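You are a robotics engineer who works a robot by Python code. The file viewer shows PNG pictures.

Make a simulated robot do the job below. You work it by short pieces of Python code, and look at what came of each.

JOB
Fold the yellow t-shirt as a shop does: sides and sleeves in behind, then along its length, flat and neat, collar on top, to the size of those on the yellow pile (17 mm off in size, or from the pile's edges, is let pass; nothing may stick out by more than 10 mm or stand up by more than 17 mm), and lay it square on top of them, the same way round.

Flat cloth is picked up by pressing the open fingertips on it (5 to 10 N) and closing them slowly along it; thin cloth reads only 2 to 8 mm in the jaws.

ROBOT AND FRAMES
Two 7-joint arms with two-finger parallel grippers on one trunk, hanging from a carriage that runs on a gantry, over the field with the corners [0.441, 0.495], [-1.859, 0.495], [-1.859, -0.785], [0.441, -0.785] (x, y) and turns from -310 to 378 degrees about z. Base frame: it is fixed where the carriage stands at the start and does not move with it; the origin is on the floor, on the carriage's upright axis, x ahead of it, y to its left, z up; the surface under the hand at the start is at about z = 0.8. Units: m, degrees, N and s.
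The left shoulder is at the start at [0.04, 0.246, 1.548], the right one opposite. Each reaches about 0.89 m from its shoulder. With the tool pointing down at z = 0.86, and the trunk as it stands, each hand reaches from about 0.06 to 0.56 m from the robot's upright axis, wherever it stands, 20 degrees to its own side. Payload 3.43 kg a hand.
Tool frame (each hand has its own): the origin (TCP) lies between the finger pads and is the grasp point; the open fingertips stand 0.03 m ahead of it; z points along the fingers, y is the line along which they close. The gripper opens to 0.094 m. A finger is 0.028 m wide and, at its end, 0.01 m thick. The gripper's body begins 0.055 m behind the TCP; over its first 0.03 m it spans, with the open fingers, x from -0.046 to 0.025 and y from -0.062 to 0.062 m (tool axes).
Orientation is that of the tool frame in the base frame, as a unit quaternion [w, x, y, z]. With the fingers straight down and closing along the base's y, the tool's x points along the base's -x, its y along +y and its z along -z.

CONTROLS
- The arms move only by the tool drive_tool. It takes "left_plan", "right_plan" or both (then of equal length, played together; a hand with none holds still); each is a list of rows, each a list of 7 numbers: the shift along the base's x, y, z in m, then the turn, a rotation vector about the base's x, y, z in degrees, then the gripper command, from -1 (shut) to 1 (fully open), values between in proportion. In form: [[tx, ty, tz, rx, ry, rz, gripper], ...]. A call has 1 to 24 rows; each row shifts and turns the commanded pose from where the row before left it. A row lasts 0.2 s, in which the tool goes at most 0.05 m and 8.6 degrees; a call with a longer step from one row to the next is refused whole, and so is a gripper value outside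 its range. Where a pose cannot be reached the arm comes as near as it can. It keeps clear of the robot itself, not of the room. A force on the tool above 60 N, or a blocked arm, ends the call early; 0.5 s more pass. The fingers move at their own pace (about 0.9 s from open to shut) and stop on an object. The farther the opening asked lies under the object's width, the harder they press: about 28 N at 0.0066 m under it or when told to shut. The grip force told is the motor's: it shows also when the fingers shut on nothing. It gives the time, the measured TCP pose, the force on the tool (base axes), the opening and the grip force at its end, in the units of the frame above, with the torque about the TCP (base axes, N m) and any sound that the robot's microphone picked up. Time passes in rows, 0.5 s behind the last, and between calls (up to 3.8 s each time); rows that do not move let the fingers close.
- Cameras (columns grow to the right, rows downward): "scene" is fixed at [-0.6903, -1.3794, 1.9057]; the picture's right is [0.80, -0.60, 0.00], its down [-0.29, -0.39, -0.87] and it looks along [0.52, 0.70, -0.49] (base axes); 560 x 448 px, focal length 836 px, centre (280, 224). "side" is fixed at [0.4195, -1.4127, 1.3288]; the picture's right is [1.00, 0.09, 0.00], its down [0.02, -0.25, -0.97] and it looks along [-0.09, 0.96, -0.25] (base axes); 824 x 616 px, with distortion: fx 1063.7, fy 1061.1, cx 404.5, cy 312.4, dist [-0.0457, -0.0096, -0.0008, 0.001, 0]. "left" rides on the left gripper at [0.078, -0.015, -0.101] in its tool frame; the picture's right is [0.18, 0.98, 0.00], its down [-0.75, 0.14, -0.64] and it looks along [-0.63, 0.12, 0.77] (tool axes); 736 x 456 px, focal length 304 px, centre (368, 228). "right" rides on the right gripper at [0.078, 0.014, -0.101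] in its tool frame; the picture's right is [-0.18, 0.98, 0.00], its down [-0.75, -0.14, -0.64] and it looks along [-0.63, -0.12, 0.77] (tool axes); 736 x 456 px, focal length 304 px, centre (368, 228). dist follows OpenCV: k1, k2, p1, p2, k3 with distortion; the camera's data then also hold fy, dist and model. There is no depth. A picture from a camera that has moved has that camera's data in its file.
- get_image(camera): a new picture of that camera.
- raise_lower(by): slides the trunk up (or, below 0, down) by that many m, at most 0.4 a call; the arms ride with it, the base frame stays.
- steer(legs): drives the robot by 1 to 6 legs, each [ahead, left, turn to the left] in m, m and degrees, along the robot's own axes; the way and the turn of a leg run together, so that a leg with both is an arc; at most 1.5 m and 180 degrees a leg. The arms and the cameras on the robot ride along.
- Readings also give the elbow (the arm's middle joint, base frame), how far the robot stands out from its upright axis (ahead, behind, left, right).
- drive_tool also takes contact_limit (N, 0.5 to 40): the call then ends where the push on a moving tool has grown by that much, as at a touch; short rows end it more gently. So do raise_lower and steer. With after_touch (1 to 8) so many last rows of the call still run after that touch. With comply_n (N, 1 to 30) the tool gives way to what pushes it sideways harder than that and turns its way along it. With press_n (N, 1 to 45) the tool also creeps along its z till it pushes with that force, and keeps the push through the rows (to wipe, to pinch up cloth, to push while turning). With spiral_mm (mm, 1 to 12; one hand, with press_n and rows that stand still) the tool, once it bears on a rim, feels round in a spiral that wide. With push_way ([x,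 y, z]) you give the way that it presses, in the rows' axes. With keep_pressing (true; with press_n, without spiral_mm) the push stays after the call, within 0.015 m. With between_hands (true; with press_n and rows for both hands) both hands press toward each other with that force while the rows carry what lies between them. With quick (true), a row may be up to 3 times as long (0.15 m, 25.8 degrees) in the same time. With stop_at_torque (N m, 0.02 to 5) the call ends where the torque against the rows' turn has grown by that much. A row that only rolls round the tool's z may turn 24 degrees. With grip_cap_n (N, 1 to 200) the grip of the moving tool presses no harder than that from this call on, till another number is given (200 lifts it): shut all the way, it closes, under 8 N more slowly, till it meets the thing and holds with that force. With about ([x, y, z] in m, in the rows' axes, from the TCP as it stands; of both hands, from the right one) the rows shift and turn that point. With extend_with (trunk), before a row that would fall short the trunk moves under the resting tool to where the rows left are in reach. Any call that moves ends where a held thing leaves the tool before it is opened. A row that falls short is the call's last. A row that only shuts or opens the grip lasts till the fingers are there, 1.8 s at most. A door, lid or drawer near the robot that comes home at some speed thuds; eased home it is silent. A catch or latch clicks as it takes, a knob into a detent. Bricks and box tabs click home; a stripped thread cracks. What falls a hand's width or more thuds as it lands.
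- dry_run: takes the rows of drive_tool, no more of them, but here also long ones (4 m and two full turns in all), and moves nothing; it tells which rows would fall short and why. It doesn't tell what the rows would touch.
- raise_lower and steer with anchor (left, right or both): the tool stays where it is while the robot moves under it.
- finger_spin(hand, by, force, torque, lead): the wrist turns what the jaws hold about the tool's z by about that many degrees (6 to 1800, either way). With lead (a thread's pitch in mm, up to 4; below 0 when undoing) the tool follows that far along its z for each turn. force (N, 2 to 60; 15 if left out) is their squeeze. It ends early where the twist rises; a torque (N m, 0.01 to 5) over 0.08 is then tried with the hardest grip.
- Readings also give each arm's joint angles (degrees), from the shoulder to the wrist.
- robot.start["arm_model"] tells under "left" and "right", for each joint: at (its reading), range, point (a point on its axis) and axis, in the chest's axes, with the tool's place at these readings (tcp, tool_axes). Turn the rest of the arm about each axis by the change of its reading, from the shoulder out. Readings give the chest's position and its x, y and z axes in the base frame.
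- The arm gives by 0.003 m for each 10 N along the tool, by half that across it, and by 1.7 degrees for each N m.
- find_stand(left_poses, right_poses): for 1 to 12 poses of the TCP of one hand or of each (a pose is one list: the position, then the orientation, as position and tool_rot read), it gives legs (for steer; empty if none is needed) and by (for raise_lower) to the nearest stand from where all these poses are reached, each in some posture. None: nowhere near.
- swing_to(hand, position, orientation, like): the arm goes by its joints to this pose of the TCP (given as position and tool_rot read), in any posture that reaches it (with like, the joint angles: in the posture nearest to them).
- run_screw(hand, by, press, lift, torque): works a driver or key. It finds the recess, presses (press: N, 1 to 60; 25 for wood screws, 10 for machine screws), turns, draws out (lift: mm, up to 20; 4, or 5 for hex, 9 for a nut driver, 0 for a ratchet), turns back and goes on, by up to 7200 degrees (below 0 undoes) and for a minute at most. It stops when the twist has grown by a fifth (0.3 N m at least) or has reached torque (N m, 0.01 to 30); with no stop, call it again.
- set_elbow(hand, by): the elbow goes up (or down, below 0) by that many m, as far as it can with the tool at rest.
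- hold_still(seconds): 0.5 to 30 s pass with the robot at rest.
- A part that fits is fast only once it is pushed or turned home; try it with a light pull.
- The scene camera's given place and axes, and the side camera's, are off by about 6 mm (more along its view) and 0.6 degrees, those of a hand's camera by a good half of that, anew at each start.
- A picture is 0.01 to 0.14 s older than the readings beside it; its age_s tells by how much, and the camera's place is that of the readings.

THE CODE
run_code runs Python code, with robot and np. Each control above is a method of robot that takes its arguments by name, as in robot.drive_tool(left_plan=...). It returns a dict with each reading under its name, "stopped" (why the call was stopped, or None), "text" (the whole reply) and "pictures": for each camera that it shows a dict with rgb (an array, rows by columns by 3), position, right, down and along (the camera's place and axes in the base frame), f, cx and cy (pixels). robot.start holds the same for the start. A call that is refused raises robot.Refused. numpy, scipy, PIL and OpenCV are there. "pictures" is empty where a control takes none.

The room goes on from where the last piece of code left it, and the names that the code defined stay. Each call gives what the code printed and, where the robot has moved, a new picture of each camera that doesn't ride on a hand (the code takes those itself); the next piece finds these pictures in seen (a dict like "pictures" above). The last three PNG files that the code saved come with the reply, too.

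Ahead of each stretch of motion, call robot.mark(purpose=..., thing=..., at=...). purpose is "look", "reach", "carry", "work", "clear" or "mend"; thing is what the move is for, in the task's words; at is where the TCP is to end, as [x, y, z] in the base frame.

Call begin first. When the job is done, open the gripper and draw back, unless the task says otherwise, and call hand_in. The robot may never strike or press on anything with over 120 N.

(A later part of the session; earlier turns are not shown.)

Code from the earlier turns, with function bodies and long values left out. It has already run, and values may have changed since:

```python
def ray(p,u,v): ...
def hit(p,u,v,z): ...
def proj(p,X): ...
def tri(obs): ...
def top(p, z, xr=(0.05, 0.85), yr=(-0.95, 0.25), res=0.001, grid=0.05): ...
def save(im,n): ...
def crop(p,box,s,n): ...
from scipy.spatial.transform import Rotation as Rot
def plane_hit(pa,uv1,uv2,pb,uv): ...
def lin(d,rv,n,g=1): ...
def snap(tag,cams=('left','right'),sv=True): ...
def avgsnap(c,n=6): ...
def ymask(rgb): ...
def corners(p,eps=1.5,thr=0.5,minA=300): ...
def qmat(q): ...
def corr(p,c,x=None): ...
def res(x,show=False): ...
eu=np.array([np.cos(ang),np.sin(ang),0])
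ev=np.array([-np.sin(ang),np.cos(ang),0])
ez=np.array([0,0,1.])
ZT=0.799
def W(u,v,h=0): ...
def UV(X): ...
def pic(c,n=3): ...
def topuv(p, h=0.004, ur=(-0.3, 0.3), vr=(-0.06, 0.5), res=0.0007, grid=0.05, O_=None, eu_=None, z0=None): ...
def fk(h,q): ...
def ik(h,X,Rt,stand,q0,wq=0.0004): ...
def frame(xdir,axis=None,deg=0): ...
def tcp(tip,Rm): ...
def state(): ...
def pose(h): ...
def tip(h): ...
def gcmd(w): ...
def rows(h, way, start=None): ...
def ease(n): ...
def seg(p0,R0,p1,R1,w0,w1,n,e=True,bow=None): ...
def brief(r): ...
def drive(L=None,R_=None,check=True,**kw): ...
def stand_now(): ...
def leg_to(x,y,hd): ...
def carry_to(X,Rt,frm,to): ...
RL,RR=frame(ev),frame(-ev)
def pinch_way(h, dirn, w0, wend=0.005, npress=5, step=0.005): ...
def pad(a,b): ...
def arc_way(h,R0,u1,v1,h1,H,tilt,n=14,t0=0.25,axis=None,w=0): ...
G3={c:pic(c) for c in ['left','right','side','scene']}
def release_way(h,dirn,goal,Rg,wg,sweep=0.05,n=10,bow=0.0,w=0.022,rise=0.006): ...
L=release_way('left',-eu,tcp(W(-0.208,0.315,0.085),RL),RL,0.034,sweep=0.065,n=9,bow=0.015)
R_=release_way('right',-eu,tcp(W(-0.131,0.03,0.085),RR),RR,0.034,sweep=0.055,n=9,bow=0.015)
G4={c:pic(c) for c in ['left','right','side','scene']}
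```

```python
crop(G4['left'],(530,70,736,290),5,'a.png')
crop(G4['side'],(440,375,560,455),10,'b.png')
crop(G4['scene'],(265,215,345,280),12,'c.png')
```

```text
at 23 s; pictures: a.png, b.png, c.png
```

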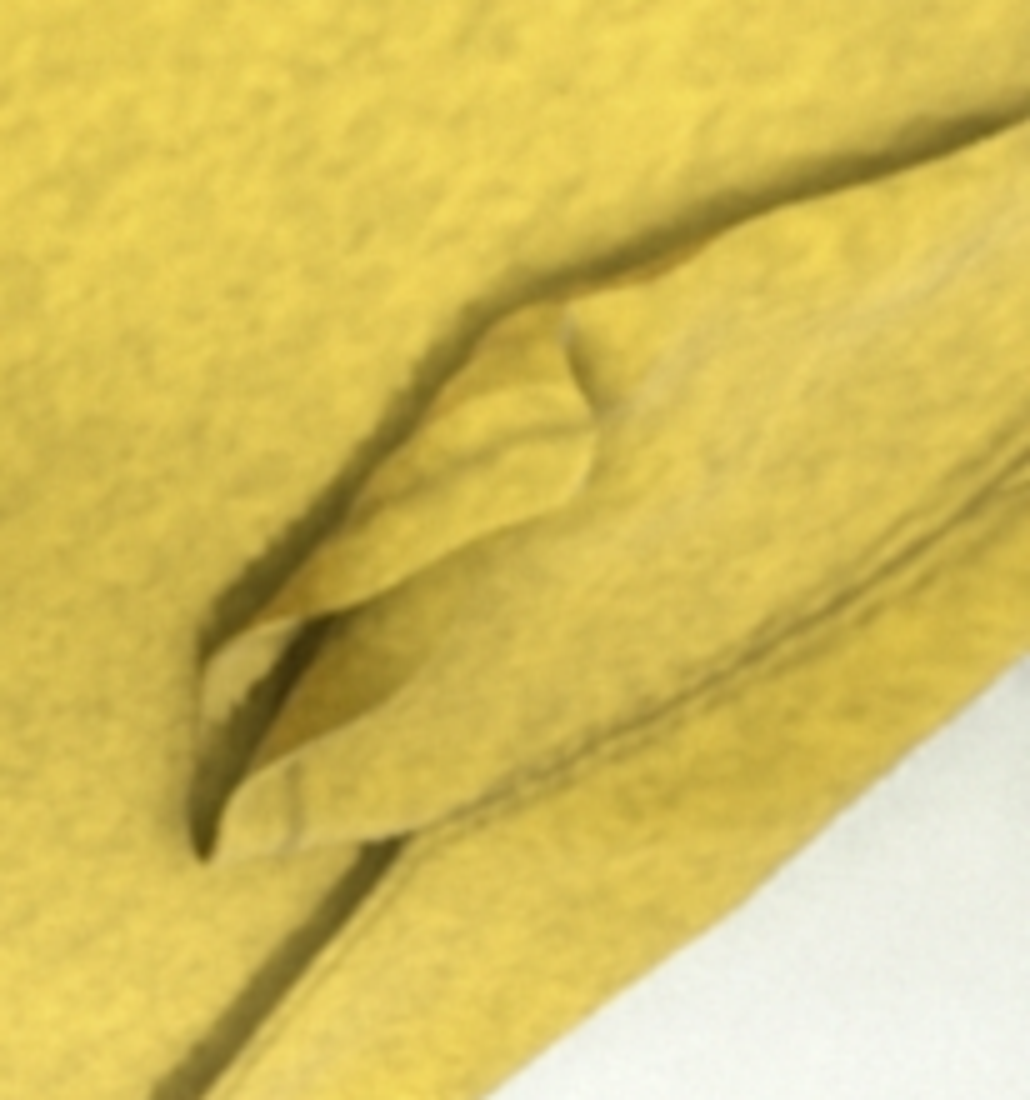

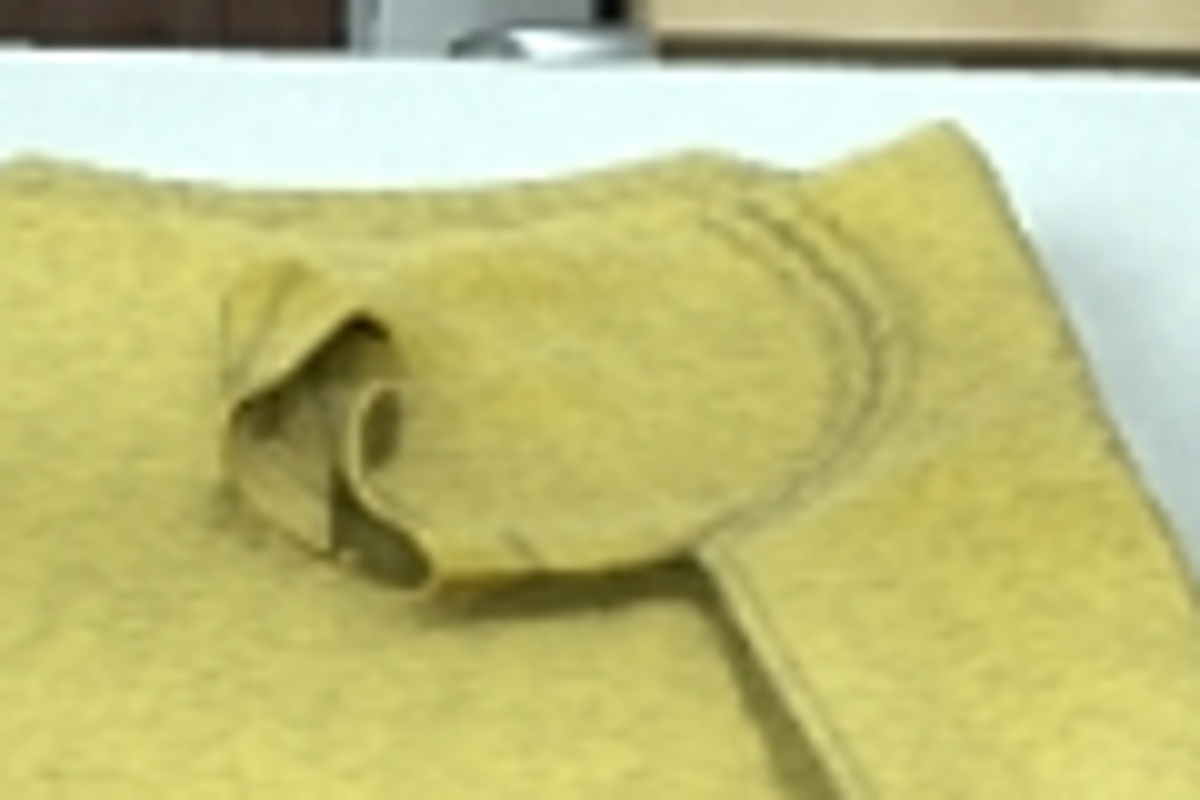

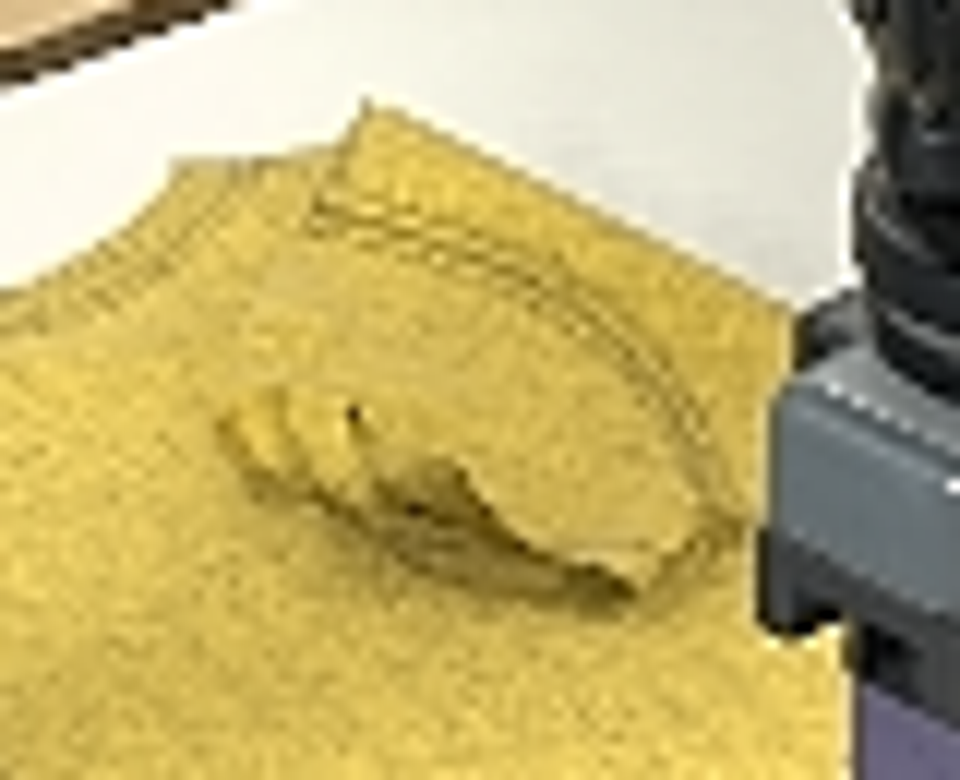

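```python
for n,o in {'curl tip':[(G4['left'],648.5,156),(G4['scene'],294.2,248.7)],
 'curl cuff top':[(G4['left'],645,170),(G4['side'],475.7,406)],
 'armpit':[(G4['left'],611.5,236.5),(G4['side'],509.5,429),(G4['scene'],324.5,258.3)],
 'cuff low corner':[(G4['left'],571,241),(G4['side'],482.5,433.7),(G4['scene'],317.5,264)],
 'shoulder corner':[(G4['side'],534,386.8),(G4['scene'],295.2,223)],
 'shoulder seam':[(G4['side'],512,395.3),(G4['scene'],291,232)],
 'hem flap corner':[(G4['side'],544,502),(G4['right'],121,139)],
 'hem fold':[(G4['side'],598.3,514),(G4['right'],55.5,142.5)],
 'hem near':[(G4['side'],374,520.5),(G4['right'],396,65)],
 'sleeve near tip':[(G4['side'],303,418.5),(G4['left'],309,79)],
 'sleeve near low':[(G4['side'],341.5,440),(G4['left'],367,206)],
 }.items():
    X,e=tri(o); print(n,UV(X),e)
save(np.hstack([topuv(G4['left'],0.004,(-0.28,0.12),(0.15,0.45),0.0005),topuv(G4['right'],0.004,(-0.28,0.12),(-0.06,0.24),0.0005)]),'b.png')
```

```text
curl tip [0.0027 0.3303 0.0133] [array([3.4, 1.5]), array([-0.4,  0.8])]
curl cuff top [-0.0023  0.323   0.0208] [array([0.7, 0.2]), array([-0.2,  0.2])]
armpit [0.0339 0.2534 0.0096] [array([1.8, 0.3]), array([-1.6,  1.8]), array([ 0.3, -0.7])]
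cuff low corner [-0.0024  0.2432  0.0109] [array([ 0.6, -0.3]), array([-0.4, -0.5]), array([0.3, 0.3])]
shoulder corner [0.0972 0.4181 0.0158] [array([ 0.1, -0.1]), array([-0. ,  0.1])]
shoulder seam [0.0614 0.3984 0.0105] [array([ 0.3, -0.5]), array([-0.1,  0.3])]
hem flap corner [0.0374 0.0051 0.0177] [array([-1.1,  1.2]), array([-2.4,  1.6])]
hem fold [0.0998 0.002  0.003 ] [array([-0.6,  0.8]), array([-1.4,  1. ])]
hem near [-0.155  -0.0022  0.0052] [array([-1.7, -0.1]), array([-3. ,  0.5])]
sleeve near tip [-0.2472  0.3349  0.0032] [array([-0.9, -0.1]), array([2.1, 0.3])]
sleeve near low [-0.1921  0.2437  0.0051] [array([-1. ,  0.1]), array([1.5, 0.2])]
at 23 s; pictures: b.png
```

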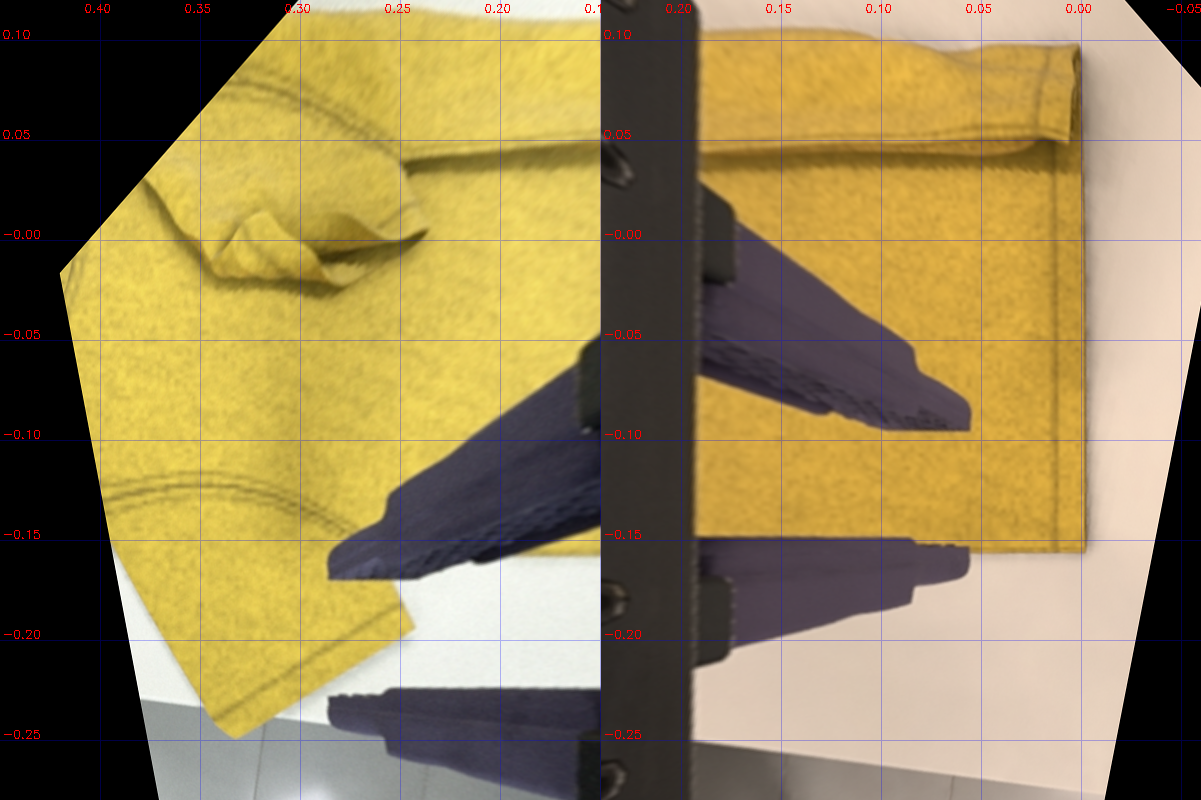

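```python
from scipy.interpolate import PchipInterpolator
def spline_way(h,keys,R0,fr=None):
    # keys: (row, u, v, hgt, tilt about ev, opening); starts at the present pose with tilt keys[0][4]
    K=np.array(keys,float); f=PchipInterpolator(K[:,0],K[:,1:]); way=[]
    for i in range(1,int(K[-1,0])+1):
        u,v,hh,t,w=f(i); Rm=Rot.from_rotvec((ev if fr is None else fr)*np.radians(t)).as_matrix()@R0
        way.append((tcp(W(u,v,hh),Rm),Rm,w))
    return way
u0,v0,h0=UV(tip('left'))
L=spline_way('left',[(0,u0,v0,h0,0,0.034),(3,-0.11,0.318,0.07,0,0.013),(6,0.01,0.322,0.048,0,0),(8,0.032,0.322,0.024,0,0),(9,0.030,0.322,0.0135,0,0),(10,0.02,0.322,0.0125,0,0),(16,-0.065,0.322,0.0115,0,0),(18,-0.125,0.32,0.03,0,0.014),(21,-0.214,0.315,0.06,0,0.028)],RL)
print(np.linalg.norm(np.array(rows('left',L))[:,:3],axis=1).max())
robot.mark(purpose="mend",thing="yellow t-shirt: curled tip of the far sleeve",at=list(map(float,L[-1][0])))
drive(L,None)
G5={c:pic(c) for c in ['left','side']}
save(G5['left']['rgb'],'a.png')
crop(G5['side'],(290,340,690,560),4,'b.png')
save(topuv(G5['side'],0.006,(-0.27,0.2)),'c.png')
```

```text
0.046674404481205946
t 27.3 stopped None
  left tip uvh [-0.2144  0.3154  0.0601] tcp [0.1934, -0.0213, 0.8891] F [0.4, 0.4, -0.3] open 0.0279 grip 0.0 q [-20.5, 35.1, -80.2, 100.5, 29.6, -59.4, -34.2]
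  right tip uvh [-0.1312  0.03    0.0842] tcp [0.3133, -0.2934, 0.9132] F [1.7, 0.8, 0.3] open 0.0348 grip 0.0 q [-29.0, 39.4, -54.8, 110.0, 9.5, -62.4, -34.3]
  stand [0.231, -0.1403, 7.5] [0.2358, -0.1355, 1.5485]
  > left joints allow a turn about the tool's z of: [250.0, -190.0]
at 27 s; pictures: scene, side, a.png, b.png, c.png
```

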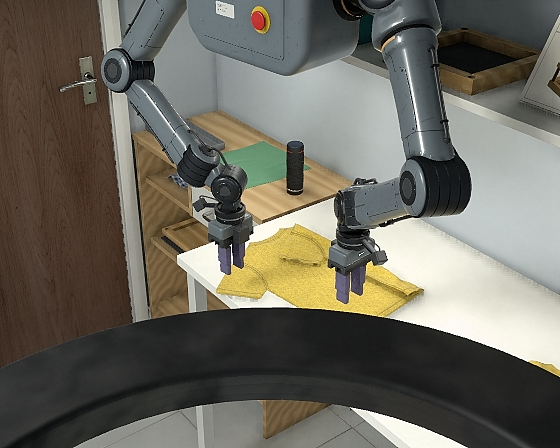

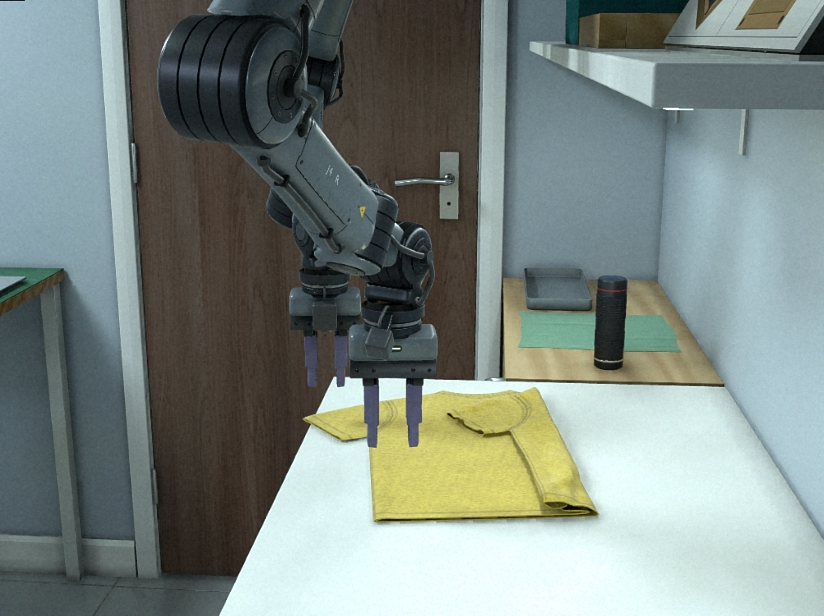

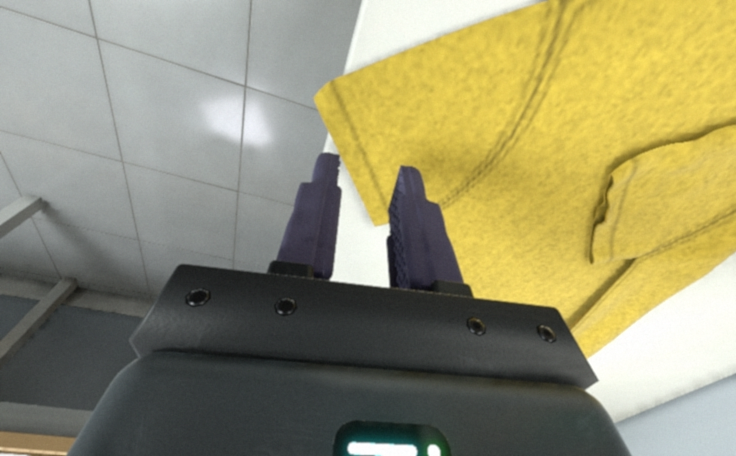

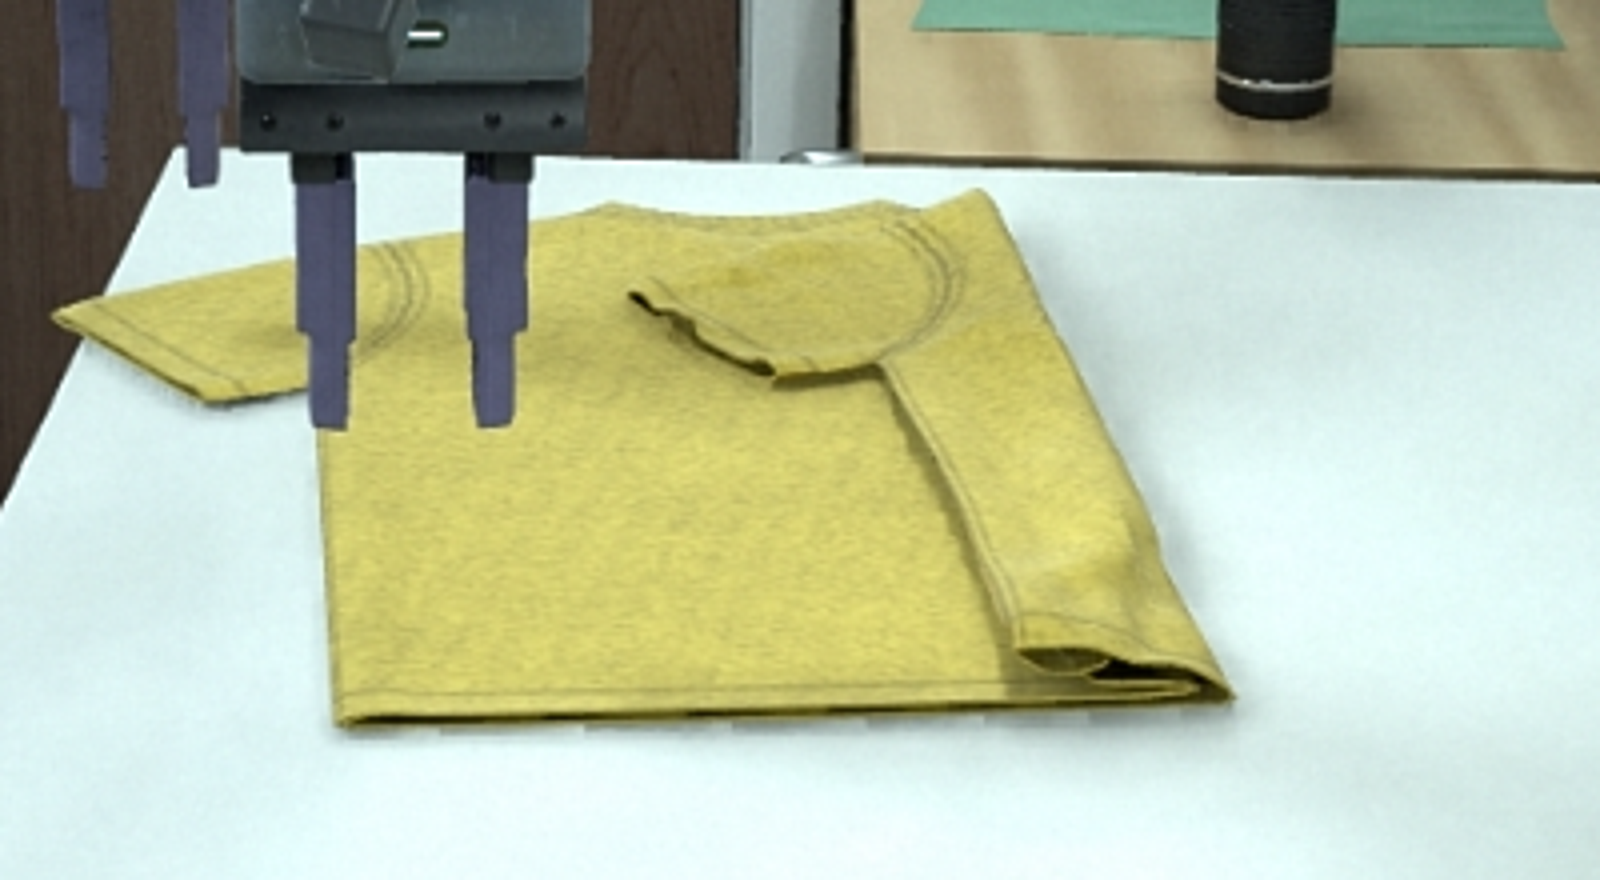

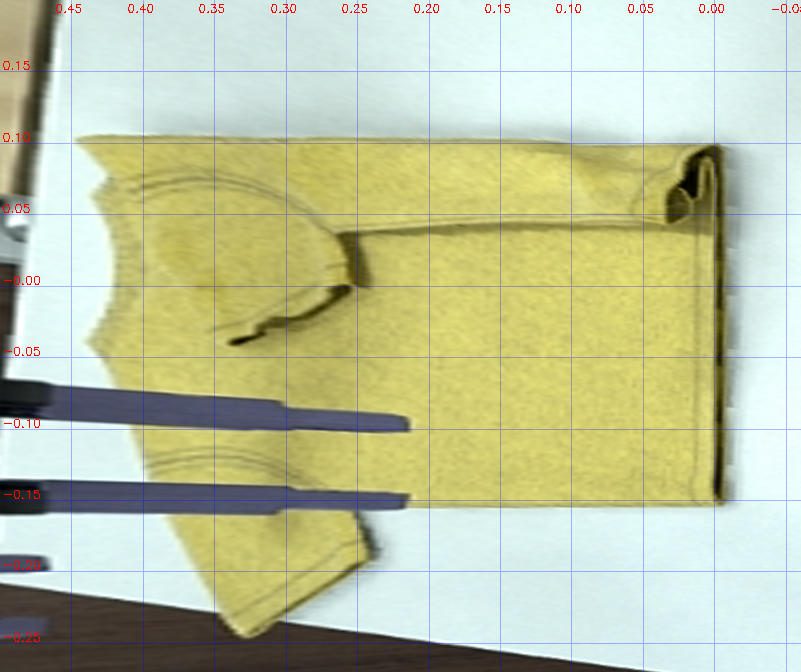

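```python
L=seg(*pose('left'),tcp(W(-0.2155,0.315,0.008),RL),RL,0.028,0.028,4)
R_=seg(*pose('right'),tcp(W(-0.137,0.03,0.008),RR),RR,0.034,0.028,4)
robot.mark(purpose="reach",thing="yellow t-shirt: near sleeve and near hem corner",at=list(map(float,L[-1][0])))
drive(L,R_)
CMD={h:pose(h) for h in ['left','right']}
def pinch_still(h,w0,npress=4,step=0.005,nend=4):
    p,Rm=pose(h); return [(p,Rm,w0)]*npress+[(p,Rm,w) for w in list(np.arange(w0-step,0.0125,-step))+[0]*nend]
drive(pinch_still('left',0.028,nend=2),pinch_still('right',0.028,nend=2),check=False,press_n=8)
G6={c:pic(c) for c in ['left','right','side']}
save(np.vstack([G6['left']['rgb'],G6['right']['rgb']]),'a.png')
crop(G6['side'],(290,340,690,560),4,'b.png')
save(topuv(G6['side'],0.006,(-0.27,0.2)),'c.png')
```

```text
t 28.6 stopped None
  left tip uvh [-0.2155  0.3149  0.0079] tcp [0.1924, -0.022, 0.8369] F [0.0, 1.3, 0.6] open 0.0279 grip 0.0 q [-20.5, 30.2, -76.3, 88.7, 22.0, -52.9, -30.4]
  right tip uvh [-0.1367  0.03    0.0082] tcp [0.3078, -0.2941, 0.8372] F [0.6, 1.1, -0.2] open 0.0288 grip 0.0 q [-25.2, 32.5, -55.4, 92.9, 7.0, -52.7, -34.1]
  stand [0.231, -0.1403, 7.5] [0.2358, -0.1355, 1.5485]
  > left joints allow a turn about the tool's z of: [240.0, -170.0]
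  > right joints allow a turn about the tool's z of: [140.0, -230.0]
t 36.2 stopped None
  left tip uvh [-0.2154  0.3142  0.0034] tcp [0.1926, -0.0227, 0.8324] F [-0.4, -0.2, 9.1] open 0.0018 grip 28.0 q [-20.4, 29.6, -76.1, 87.5, 21.7, -52.3, -30.1]
  right tip uvh [-0.1357  0.0307  0.0035] tcp [0.3087, -0.2933, 0.8325] F [1.4, 0.4, 7.8] open 0.0045 grip 4.7 q [-24.8, 31.9, -55.4, 91.7, 6.7, -52.1, -34.1]
  stand [0.231, -0.1403, 7.5] [0.2358, -0.1355, 1.5486]
  > left joints allow a turn about the tool's z of: [240.0, -170.0]
  > right joints allow a turn about the tool's z of: [140.0, -230.0]
at 36 s; pictures: scene, side, a.png, b.png, c.png
```

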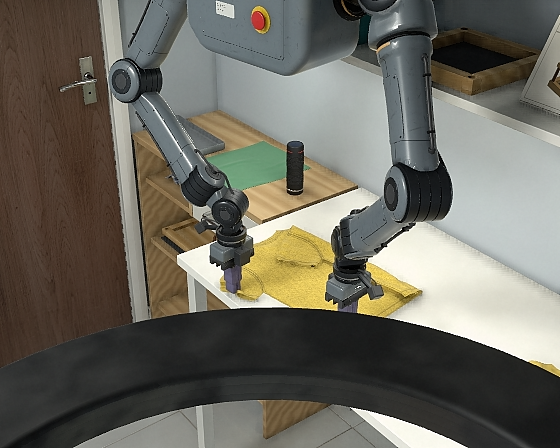

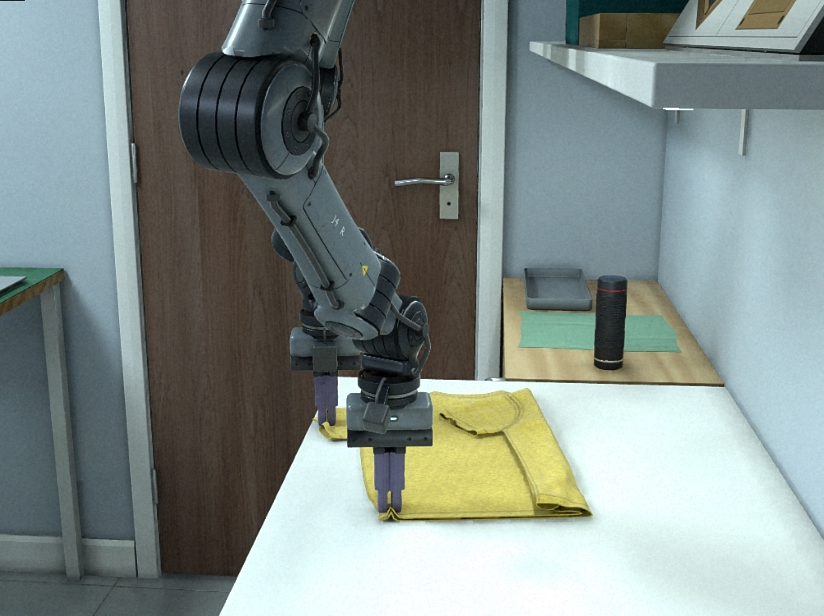

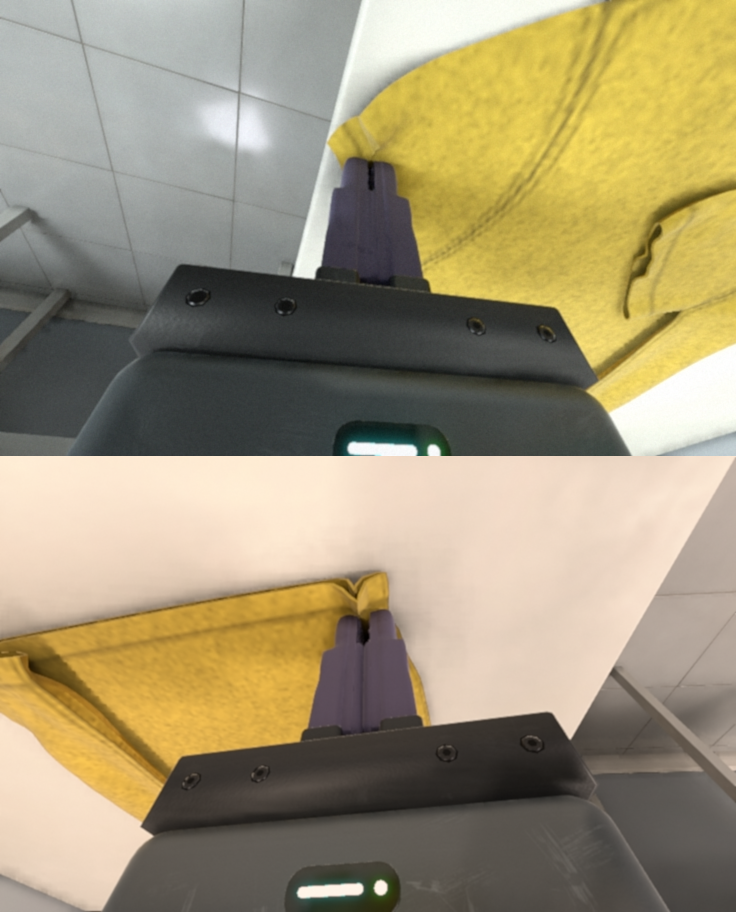

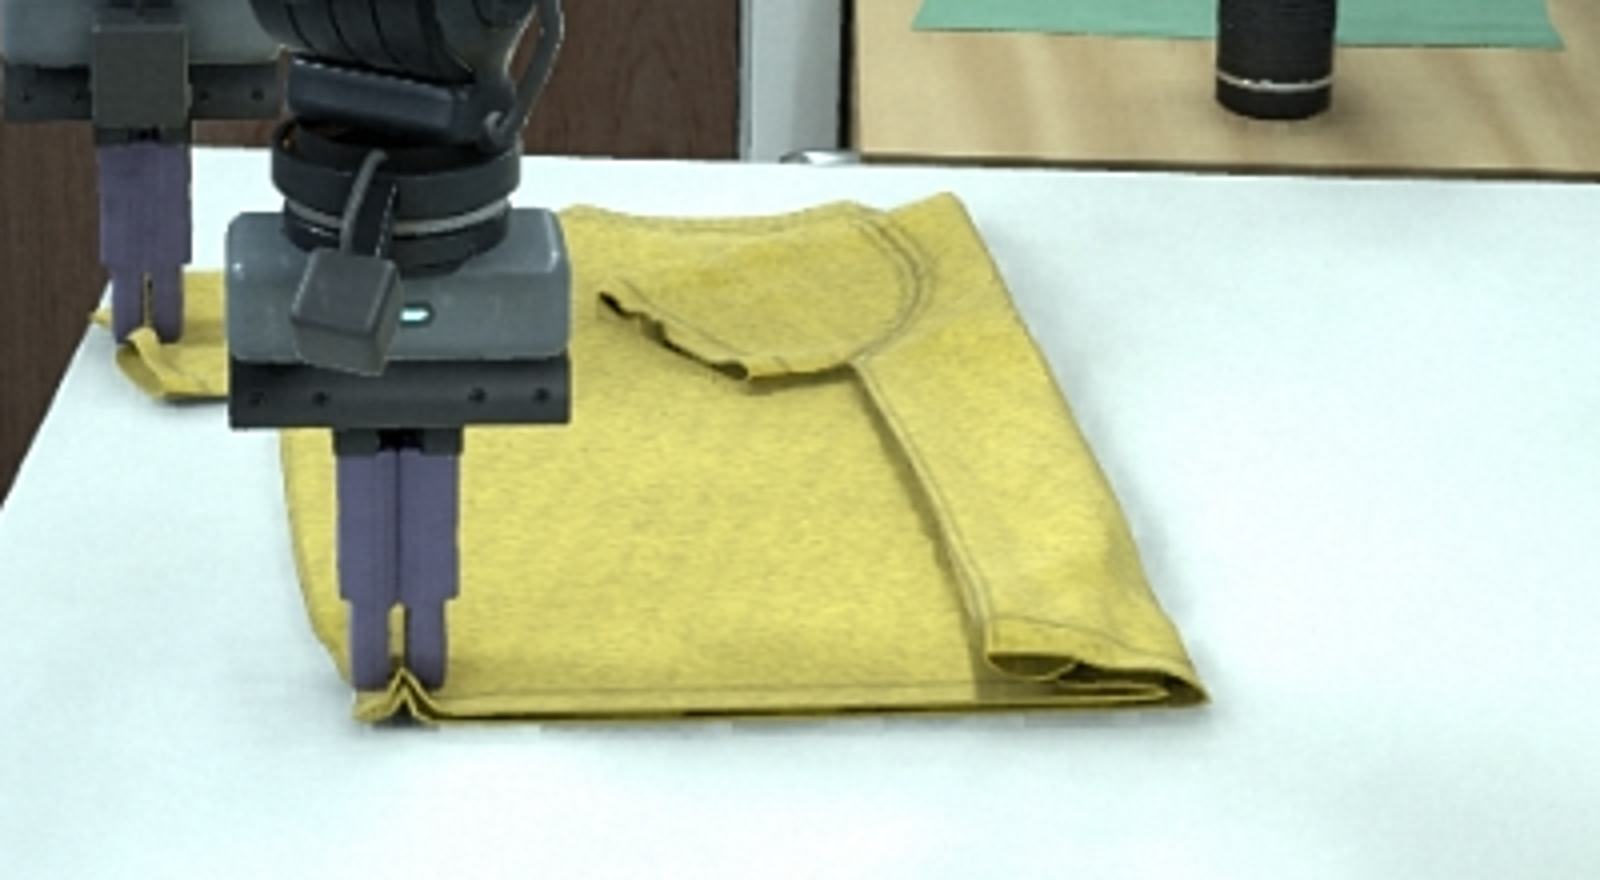

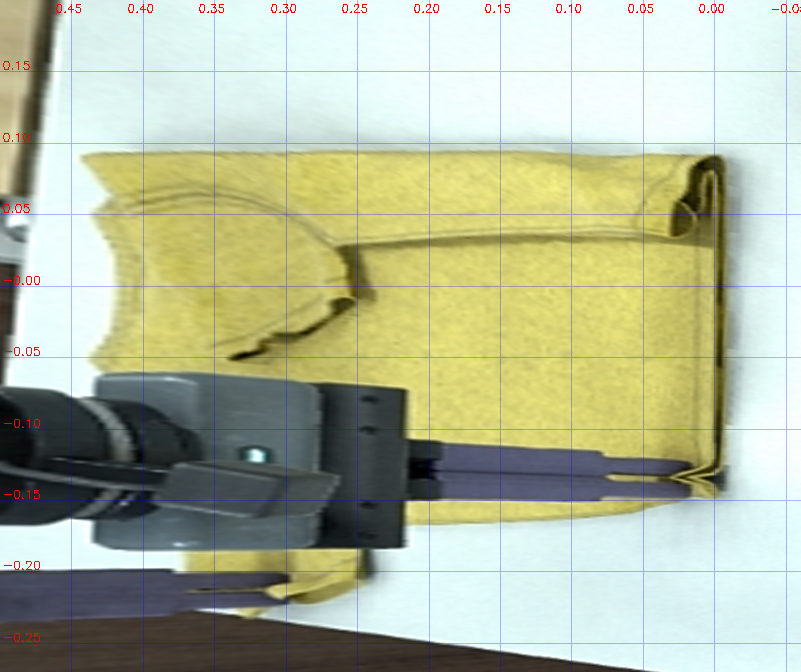

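```python
L=arc_way('left',RL,0.031,0.315,0.028+0.0027,0.08,45,n=16)
R_=arc_way('right',RR,-0.046,0.031,0.020+0.0024,0.028,45,n=16)
print(np.abs(np.array(rows('left',L))).max(0))
robot.mark(purpose="work",thing="yellow t-shirt: fold near side and sleeve in",at=list(map(float,L[-1][0])))
drive(L,R_)
G7={c:pic(c) for c in ['left','right','side','scene']}
save(np.vstack([G7['left']['rgb'],G7['right']['rgb']]),'a.png')
crop(G7['side'],(290,340,690,560),4,'b.png')
save(np.hstack([topuv(G7['side'],0.008,(-0.2,0.2)),topuv(G7['scene'],0.008,(-0.2,0.2))]),'c.png')
```

```text
[0.0332 0.0045 0.0149 0.7549 5.6956 0.0081 1.    ]
t 39.9 stopped None
  left tip uvh [0.031  0.3155 0.0275] tcp [0.4574, 0.0136, 0.8479] F [-1.3, 0.3, 1.0] open 0.0018 grip 27.8 q [8.1, -7.9, -2.9, 43.3, -23.8, -96.8, -58.8]
  right tip uvh [-0.0471  0.0296  0.0201] tcp [0.4177, -0.28, 0.8404] F [-0.7, 1.6, 0.4] open 0.0021 grip 28.2 q [-2.9, -4.1, 4.3, 53.2, -48.9, -97.7, -41.8]
  stand [0.2309, -0.1403, 7.5] [0.2356, -0.1355, 1.5485]
  > left joints allow a turn about the tool's z of: [140.0, -100.0]
  > right joints allow a turn about the tool's z of: [260.0, -180.0]
at 40 s; pictures: scene, side, a.png, b.png, c.png
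```

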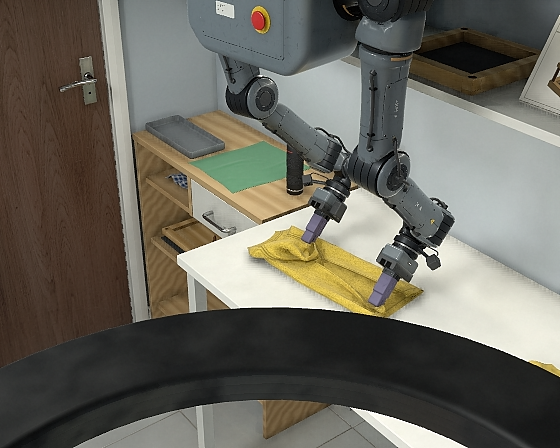

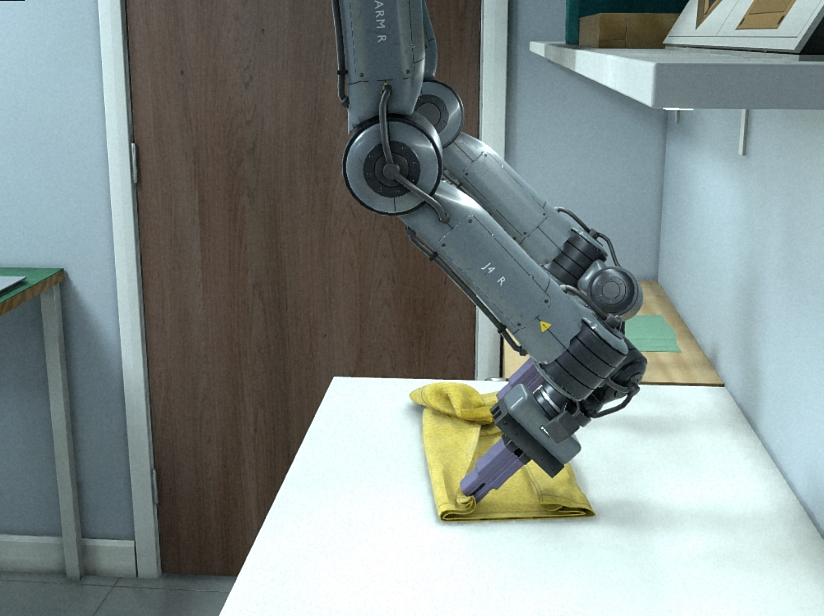

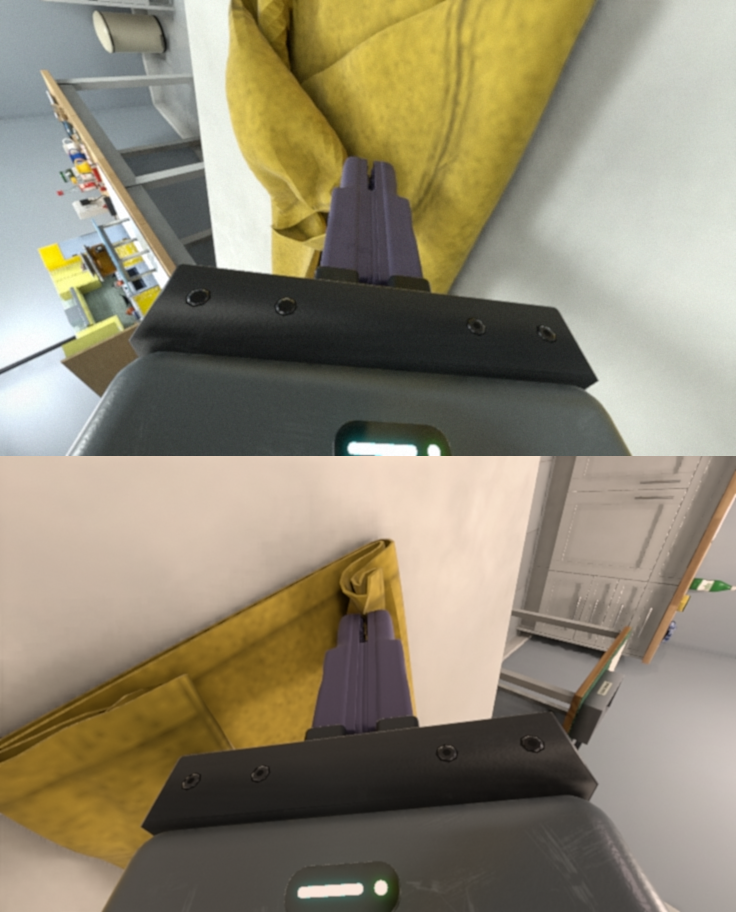

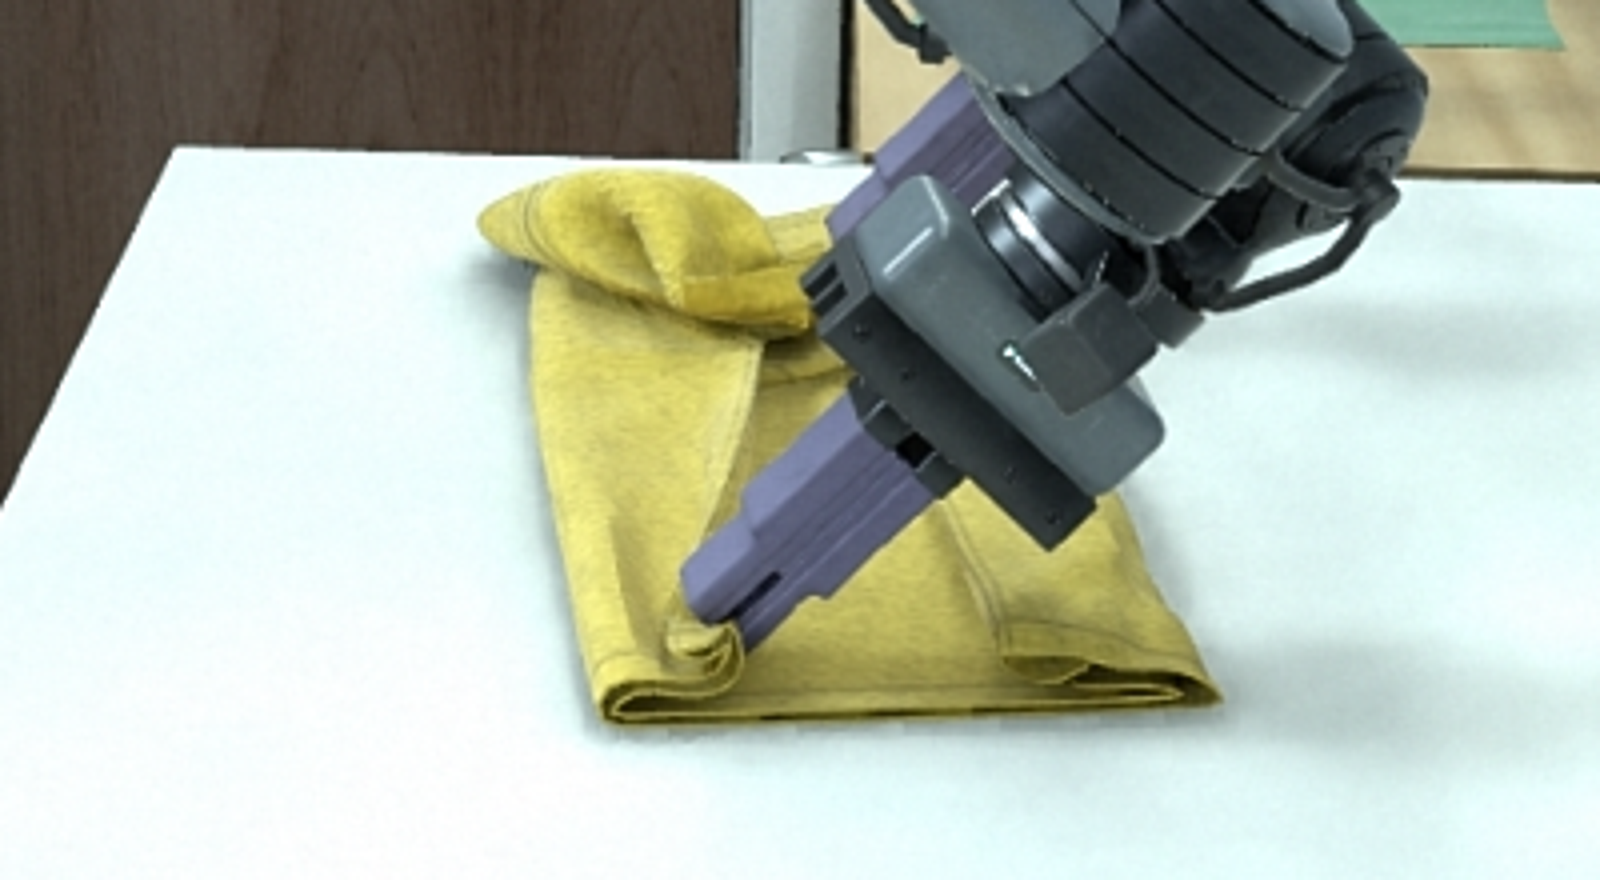

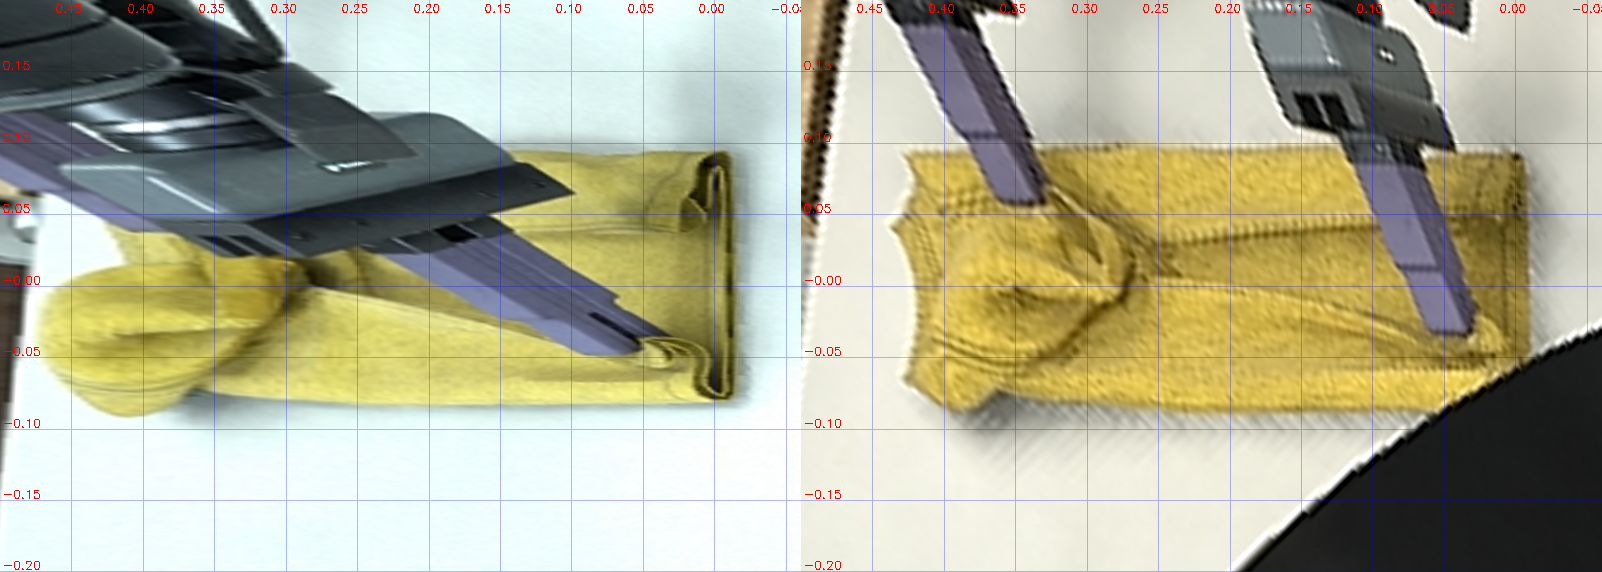

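```python
G7={c:pic(c,8) for c in ['left','right','side','scene']}
crop(G7['left'],(200,0,500,290),4,'a.png')
crop(G7['side'],(395,365,535,455),10,'b.png')
crop(G7['scene'],(238,212,348,292),12,'c.png')
```

```text
at 40 s; pictures: a.png, b.png, c.png
```

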